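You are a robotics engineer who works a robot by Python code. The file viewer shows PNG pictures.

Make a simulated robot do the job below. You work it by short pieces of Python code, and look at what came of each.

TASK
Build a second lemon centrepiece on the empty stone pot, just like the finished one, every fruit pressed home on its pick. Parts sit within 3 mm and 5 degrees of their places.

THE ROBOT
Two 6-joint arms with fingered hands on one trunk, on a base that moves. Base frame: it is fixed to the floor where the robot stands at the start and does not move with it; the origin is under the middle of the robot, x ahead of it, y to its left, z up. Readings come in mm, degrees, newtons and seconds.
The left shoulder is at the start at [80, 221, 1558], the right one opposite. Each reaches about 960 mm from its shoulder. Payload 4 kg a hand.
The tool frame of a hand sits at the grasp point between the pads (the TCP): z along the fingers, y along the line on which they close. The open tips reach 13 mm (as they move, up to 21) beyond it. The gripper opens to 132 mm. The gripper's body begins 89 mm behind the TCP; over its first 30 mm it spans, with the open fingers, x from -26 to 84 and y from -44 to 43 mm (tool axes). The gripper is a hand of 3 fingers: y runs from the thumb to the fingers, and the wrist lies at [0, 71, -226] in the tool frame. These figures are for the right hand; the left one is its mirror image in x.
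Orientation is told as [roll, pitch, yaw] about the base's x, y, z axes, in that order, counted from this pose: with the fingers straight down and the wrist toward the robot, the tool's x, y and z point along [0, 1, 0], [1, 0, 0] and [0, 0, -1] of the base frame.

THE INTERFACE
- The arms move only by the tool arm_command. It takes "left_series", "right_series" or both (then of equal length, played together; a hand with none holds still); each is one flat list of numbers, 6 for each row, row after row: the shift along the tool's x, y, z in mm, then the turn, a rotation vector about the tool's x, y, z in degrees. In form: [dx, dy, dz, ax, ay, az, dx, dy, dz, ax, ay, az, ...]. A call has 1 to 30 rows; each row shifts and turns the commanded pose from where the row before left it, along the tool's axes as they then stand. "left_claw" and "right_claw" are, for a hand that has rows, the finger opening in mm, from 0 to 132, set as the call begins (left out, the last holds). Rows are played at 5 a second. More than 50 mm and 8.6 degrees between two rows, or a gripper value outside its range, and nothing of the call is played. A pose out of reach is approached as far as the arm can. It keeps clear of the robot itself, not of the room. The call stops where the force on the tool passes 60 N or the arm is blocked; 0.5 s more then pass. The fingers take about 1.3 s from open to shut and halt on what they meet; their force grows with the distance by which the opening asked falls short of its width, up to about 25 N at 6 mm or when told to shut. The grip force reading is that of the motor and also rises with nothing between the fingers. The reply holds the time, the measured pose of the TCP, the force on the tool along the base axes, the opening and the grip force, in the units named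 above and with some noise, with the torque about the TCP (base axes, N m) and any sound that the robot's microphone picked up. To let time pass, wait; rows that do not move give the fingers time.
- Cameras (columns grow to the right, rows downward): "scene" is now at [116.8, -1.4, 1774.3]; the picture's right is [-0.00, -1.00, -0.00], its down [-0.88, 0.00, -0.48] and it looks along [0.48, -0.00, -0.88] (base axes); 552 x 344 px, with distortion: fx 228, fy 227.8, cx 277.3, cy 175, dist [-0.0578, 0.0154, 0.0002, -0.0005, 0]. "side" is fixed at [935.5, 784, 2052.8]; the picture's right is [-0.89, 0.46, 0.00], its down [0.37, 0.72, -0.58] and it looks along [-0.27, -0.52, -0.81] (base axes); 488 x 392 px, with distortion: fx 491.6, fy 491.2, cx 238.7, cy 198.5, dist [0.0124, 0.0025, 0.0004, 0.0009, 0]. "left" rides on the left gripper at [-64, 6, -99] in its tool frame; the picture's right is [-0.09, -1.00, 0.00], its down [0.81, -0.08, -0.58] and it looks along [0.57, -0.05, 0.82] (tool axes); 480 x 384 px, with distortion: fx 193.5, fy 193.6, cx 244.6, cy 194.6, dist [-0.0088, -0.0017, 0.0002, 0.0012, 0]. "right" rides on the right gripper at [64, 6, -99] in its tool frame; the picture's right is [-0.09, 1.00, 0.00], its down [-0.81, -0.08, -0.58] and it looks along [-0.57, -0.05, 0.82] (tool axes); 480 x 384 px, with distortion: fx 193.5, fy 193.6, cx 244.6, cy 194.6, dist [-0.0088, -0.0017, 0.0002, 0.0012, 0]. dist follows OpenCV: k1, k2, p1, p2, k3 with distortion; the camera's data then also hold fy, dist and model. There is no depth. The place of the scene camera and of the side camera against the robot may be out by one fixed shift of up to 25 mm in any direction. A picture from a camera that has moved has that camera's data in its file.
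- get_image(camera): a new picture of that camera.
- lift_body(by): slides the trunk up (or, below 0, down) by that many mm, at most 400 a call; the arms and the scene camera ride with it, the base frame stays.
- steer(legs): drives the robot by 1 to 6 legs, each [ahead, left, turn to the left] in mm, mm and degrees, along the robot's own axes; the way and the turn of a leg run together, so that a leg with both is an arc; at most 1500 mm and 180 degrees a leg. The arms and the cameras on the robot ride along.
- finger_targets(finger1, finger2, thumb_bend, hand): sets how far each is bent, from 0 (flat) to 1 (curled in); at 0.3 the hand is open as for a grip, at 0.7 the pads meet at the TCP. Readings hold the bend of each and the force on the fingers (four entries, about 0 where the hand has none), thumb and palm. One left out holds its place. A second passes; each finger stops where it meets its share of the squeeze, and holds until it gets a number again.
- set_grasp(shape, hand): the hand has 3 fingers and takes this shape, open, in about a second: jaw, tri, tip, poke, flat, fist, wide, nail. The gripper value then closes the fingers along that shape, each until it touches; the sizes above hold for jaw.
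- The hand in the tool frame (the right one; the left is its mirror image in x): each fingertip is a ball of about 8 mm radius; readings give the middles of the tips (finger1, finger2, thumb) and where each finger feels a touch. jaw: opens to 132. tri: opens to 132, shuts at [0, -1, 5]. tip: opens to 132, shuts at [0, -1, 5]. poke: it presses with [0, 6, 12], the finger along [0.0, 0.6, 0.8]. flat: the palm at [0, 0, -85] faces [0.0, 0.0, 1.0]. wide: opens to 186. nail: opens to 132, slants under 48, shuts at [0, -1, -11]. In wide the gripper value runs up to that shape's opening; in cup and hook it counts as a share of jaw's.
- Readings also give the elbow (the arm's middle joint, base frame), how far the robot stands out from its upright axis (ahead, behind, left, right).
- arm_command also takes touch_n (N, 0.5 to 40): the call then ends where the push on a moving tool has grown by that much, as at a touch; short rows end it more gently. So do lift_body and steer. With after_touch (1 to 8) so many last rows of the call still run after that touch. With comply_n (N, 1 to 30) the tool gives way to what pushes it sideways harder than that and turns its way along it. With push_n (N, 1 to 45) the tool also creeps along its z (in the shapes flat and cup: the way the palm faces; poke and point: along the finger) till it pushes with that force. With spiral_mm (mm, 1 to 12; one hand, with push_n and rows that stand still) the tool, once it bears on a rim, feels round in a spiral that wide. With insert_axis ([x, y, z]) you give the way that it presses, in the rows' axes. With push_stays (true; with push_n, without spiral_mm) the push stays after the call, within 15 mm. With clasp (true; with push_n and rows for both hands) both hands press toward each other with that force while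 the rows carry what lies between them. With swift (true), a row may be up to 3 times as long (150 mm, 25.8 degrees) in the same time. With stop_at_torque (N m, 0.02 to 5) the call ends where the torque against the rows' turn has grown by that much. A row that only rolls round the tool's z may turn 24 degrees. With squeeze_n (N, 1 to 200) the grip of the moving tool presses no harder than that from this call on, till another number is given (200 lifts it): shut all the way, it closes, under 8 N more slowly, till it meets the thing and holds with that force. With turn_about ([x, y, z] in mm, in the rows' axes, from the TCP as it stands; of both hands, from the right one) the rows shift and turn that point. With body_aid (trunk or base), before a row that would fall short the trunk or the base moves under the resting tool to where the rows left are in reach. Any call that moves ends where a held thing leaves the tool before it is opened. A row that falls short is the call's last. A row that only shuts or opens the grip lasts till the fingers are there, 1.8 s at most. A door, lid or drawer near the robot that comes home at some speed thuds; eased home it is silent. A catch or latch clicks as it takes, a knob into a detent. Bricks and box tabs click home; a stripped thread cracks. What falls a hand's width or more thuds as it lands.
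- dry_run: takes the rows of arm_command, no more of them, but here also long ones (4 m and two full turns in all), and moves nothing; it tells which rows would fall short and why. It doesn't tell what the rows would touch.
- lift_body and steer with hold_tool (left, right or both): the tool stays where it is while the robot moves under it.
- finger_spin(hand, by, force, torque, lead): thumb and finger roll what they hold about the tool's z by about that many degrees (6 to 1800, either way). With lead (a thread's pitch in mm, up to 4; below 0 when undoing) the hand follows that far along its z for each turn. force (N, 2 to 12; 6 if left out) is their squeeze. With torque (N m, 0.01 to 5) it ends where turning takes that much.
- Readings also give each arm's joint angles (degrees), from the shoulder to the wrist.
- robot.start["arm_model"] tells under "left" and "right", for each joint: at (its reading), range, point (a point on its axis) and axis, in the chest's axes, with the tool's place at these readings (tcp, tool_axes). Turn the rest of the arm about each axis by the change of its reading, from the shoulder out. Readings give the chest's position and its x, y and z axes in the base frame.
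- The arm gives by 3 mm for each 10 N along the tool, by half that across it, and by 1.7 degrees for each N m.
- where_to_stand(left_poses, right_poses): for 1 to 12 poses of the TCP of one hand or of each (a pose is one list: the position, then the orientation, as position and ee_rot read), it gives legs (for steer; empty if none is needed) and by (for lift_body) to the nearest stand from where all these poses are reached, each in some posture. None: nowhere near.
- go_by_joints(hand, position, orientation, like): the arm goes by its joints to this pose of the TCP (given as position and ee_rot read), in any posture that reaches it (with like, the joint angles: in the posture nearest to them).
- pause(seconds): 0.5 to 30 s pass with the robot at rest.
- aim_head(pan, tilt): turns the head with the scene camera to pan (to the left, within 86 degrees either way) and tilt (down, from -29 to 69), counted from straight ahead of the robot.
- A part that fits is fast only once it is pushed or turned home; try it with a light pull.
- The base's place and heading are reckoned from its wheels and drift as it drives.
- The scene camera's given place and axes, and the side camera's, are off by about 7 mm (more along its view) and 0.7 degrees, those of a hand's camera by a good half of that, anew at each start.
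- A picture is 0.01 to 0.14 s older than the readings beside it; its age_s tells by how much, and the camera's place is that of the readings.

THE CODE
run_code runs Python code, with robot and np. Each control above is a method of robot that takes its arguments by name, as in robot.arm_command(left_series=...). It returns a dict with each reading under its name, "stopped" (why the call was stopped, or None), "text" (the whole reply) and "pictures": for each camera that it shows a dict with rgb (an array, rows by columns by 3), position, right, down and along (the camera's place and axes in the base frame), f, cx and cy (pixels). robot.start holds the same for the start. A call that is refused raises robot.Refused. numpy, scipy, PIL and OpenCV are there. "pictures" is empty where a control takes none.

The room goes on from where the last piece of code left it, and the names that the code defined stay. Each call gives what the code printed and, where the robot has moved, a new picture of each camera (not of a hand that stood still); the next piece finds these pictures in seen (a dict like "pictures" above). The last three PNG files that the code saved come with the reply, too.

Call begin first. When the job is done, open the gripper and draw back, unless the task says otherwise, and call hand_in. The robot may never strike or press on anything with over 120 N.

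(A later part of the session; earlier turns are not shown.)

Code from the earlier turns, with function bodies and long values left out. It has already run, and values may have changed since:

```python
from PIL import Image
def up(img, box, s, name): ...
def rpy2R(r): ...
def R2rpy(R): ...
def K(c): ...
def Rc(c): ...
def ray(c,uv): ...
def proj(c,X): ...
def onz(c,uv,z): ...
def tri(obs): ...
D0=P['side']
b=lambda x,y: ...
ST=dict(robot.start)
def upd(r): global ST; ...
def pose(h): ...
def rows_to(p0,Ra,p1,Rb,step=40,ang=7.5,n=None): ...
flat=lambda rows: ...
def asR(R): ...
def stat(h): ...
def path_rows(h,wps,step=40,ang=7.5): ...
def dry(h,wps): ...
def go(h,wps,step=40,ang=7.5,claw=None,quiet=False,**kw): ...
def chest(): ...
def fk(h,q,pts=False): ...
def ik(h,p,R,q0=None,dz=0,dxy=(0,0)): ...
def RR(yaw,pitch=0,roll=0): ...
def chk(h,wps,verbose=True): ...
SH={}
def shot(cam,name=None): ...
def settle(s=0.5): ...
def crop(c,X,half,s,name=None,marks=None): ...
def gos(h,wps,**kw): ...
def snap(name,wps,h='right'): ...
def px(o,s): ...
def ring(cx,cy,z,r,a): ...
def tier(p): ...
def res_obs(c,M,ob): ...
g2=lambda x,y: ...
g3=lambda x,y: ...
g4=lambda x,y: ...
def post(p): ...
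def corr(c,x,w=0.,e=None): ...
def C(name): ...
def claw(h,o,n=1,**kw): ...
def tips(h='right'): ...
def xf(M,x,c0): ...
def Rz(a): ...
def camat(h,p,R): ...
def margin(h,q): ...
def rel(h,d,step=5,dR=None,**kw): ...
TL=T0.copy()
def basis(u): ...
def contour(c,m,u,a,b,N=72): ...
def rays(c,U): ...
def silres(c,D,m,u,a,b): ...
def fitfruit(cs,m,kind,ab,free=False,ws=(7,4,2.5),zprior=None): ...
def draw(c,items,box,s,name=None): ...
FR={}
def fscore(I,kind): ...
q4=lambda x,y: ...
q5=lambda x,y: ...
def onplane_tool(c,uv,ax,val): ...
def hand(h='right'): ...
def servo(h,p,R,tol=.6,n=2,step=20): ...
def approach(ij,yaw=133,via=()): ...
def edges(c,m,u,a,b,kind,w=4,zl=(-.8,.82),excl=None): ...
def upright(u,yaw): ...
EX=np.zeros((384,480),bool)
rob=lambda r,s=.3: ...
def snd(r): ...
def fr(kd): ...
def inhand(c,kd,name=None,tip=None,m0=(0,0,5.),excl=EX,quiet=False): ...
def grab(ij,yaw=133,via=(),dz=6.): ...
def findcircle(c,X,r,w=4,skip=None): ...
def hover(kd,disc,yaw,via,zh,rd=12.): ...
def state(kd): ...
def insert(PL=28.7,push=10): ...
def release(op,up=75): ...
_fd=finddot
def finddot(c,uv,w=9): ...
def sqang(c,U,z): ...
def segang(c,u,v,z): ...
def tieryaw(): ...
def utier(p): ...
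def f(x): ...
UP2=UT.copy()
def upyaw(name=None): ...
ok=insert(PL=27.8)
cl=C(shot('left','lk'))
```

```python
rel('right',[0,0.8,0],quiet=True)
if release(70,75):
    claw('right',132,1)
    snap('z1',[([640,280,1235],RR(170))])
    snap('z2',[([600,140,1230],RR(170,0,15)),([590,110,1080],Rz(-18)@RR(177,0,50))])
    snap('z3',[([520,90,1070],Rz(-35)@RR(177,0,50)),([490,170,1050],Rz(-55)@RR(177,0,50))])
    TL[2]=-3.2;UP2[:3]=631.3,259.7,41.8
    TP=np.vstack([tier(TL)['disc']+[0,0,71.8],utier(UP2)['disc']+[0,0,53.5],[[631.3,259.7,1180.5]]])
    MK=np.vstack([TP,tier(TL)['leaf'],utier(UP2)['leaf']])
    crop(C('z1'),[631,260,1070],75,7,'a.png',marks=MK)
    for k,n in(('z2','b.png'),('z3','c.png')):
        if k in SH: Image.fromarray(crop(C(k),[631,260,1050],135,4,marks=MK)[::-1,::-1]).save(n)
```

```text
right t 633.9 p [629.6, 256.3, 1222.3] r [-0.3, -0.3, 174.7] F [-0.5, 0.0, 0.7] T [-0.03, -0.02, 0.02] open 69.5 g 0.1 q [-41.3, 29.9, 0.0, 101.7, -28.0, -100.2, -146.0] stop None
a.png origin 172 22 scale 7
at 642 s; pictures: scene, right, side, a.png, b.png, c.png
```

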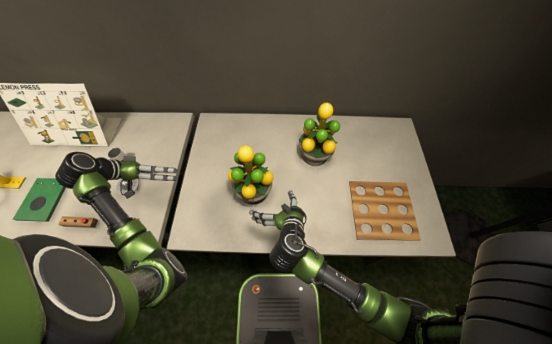

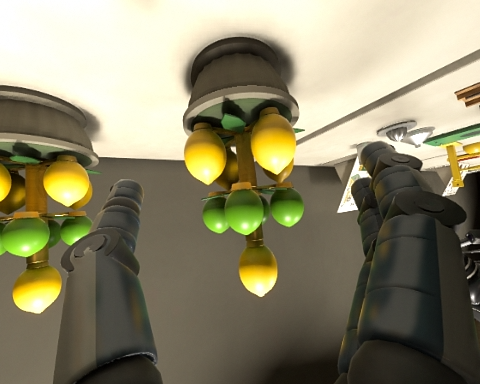

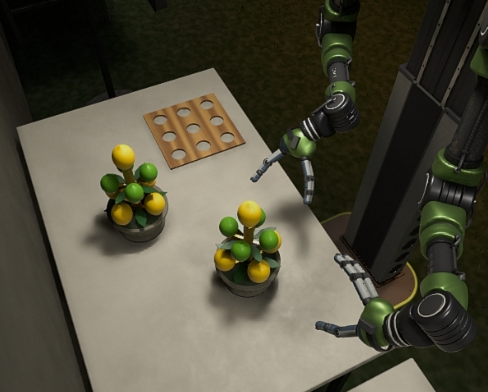

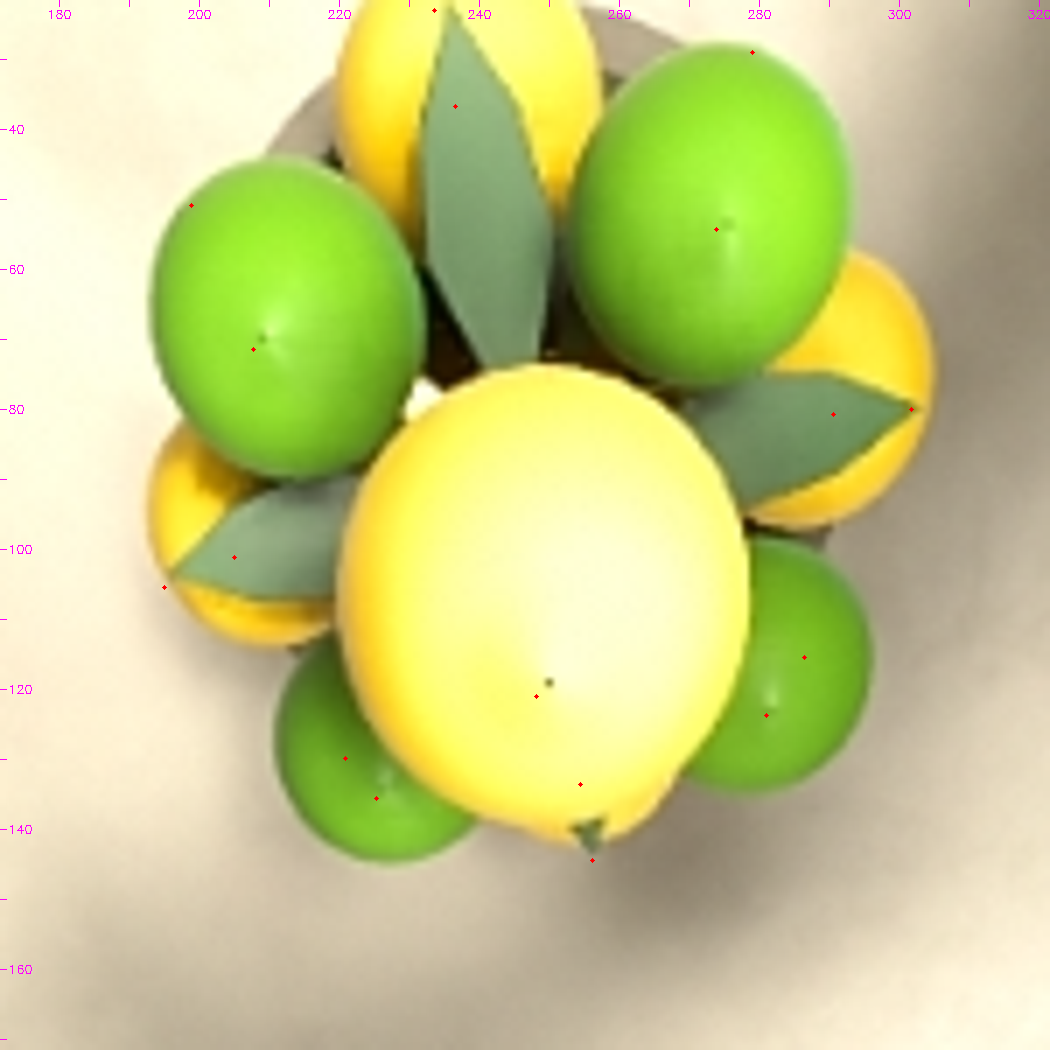

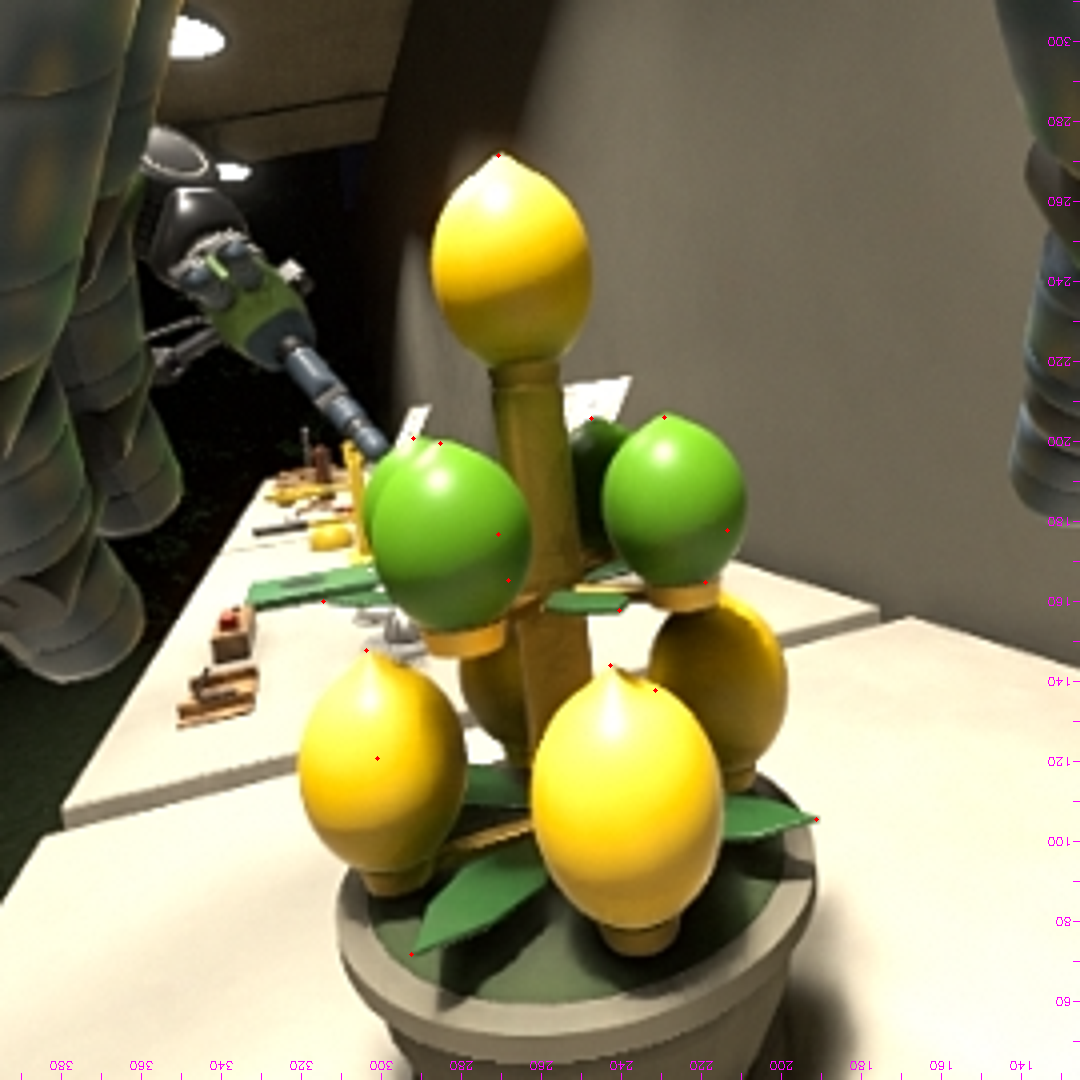

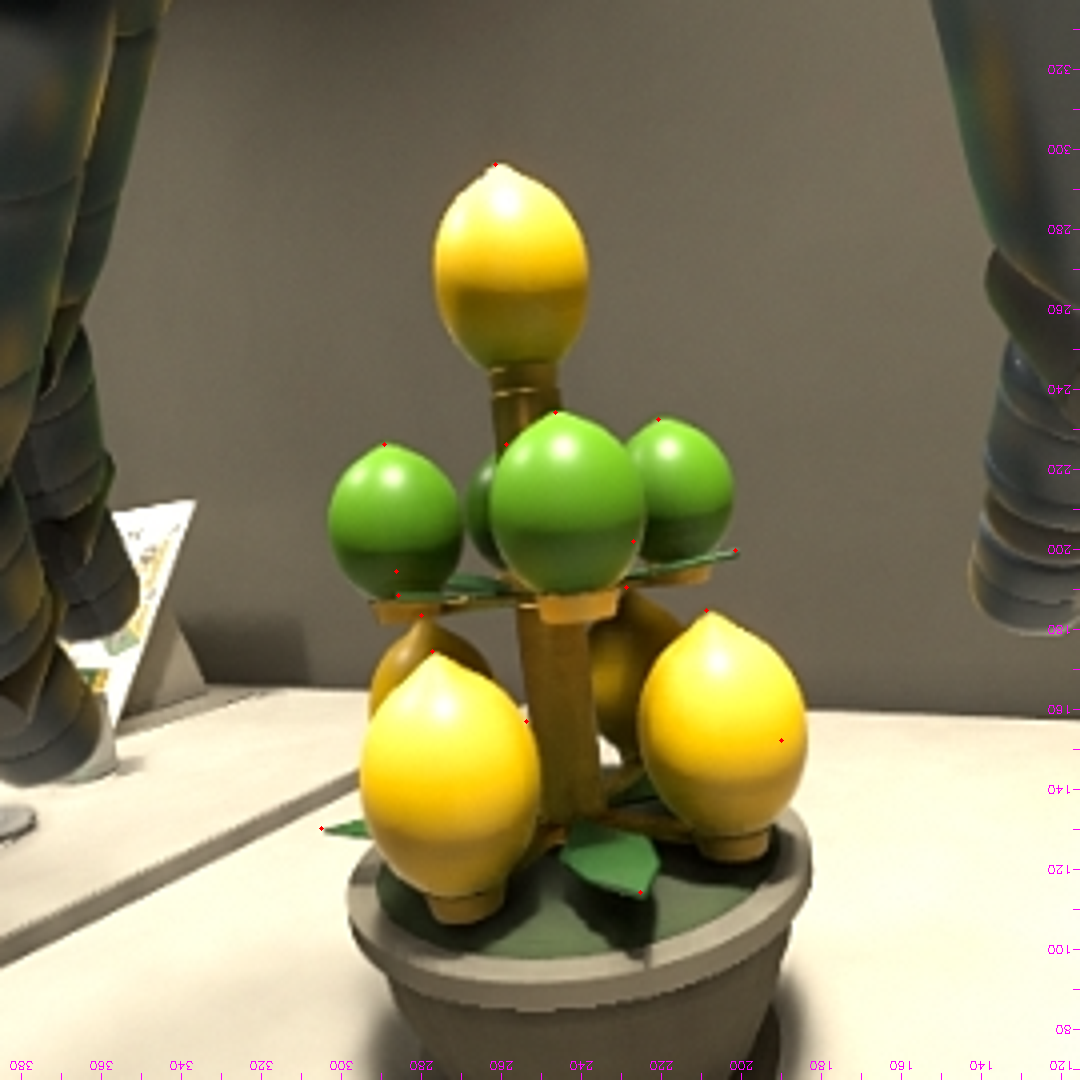

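```python
gos('right',[([480,50,1090],Rz(-45)@RR(177,0,40)),([490,-180,1130],RR(130,-20))])
gos('left',[([540,540,1150],RR(-122,-12,-50))])
settle(2)
c=shot('side','end');up(c['rgb'],(80,120,320,320),4,'a.png')
d=np.abs(c['rgb'].astype(int)-D0['rgb'].astype(int)).mean(2);print('model region change',d[140:245,95:175].mean(),ST['left_opening'],ST['right_opening'])
```

```text
right t 644.3 p [487.0, -180.5, 1133.0] r [-15.5, 12.7, 128.4] F [0.2, -0.4, 0.0] T [-0.01, 0.0, 0.0] open 132.2 g 0.1 q [16.8, -25.4, 0.0, 143.4, -17.8, -66.0, -141.8] stop None
left t 645.5 p [539.8, 540.6, 1151.0] r [39.5, -35.4, -129.1] F [0.6, 0.2, -0.5] T [0.02, -0.02, -0.02] open 131.0 g 0.1 q [47.0, 7.7, 0.0, 113.1, 29.4, -104.7, -139.6] stop None
model region change 2.0761111111111115 131.0 132.2
at 648 s; pictures: scene, right, left, side, a.png
```

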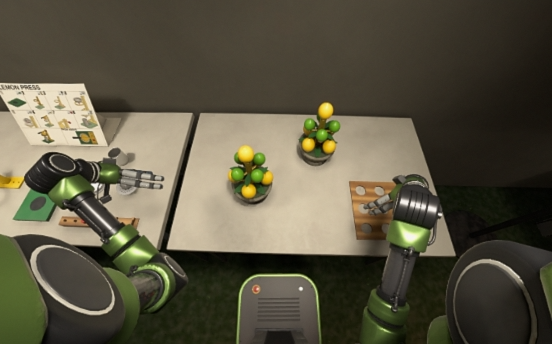

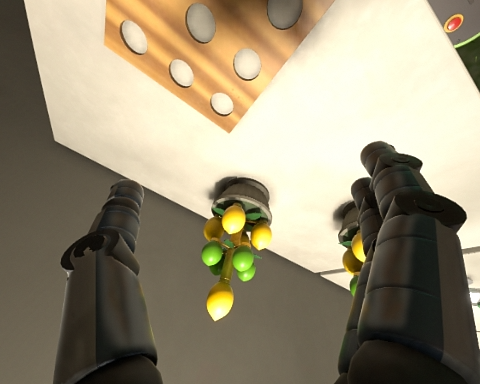

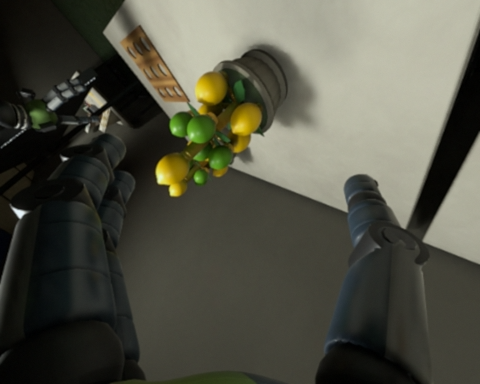

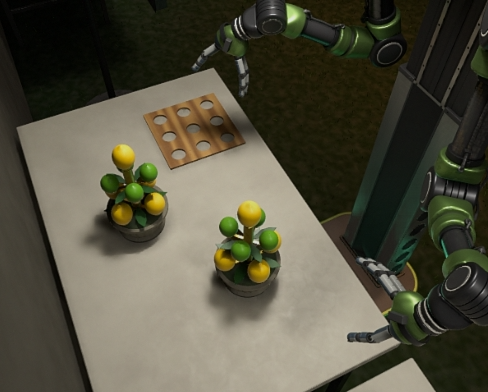

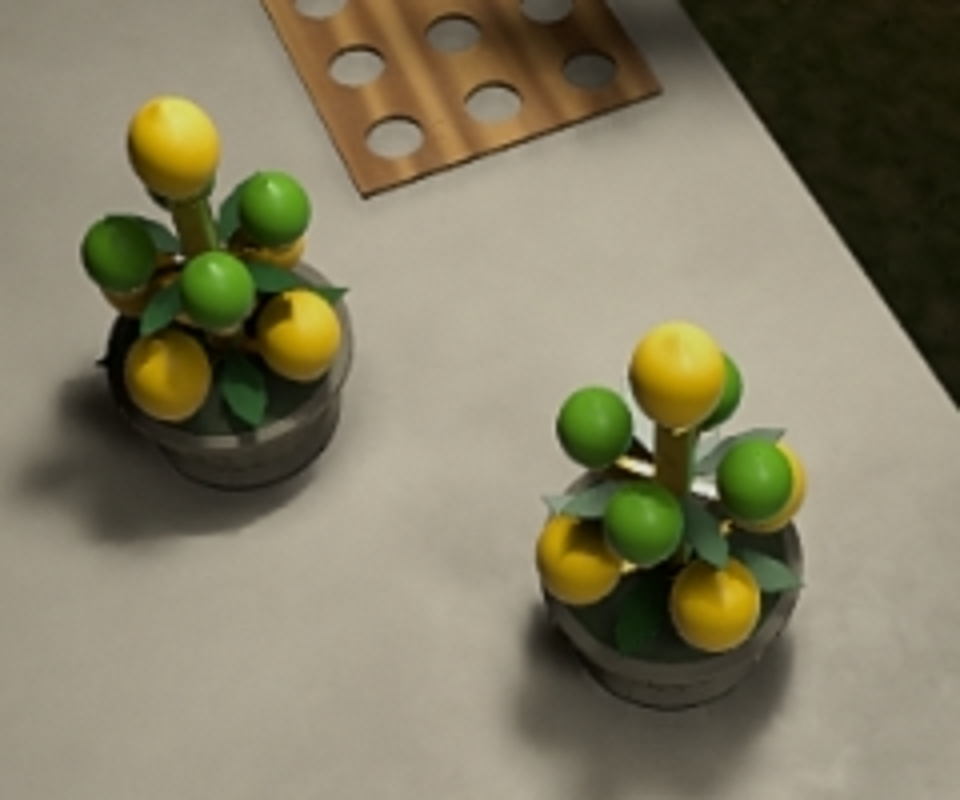

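Request:
hand_in()

```text
Handed in.
```

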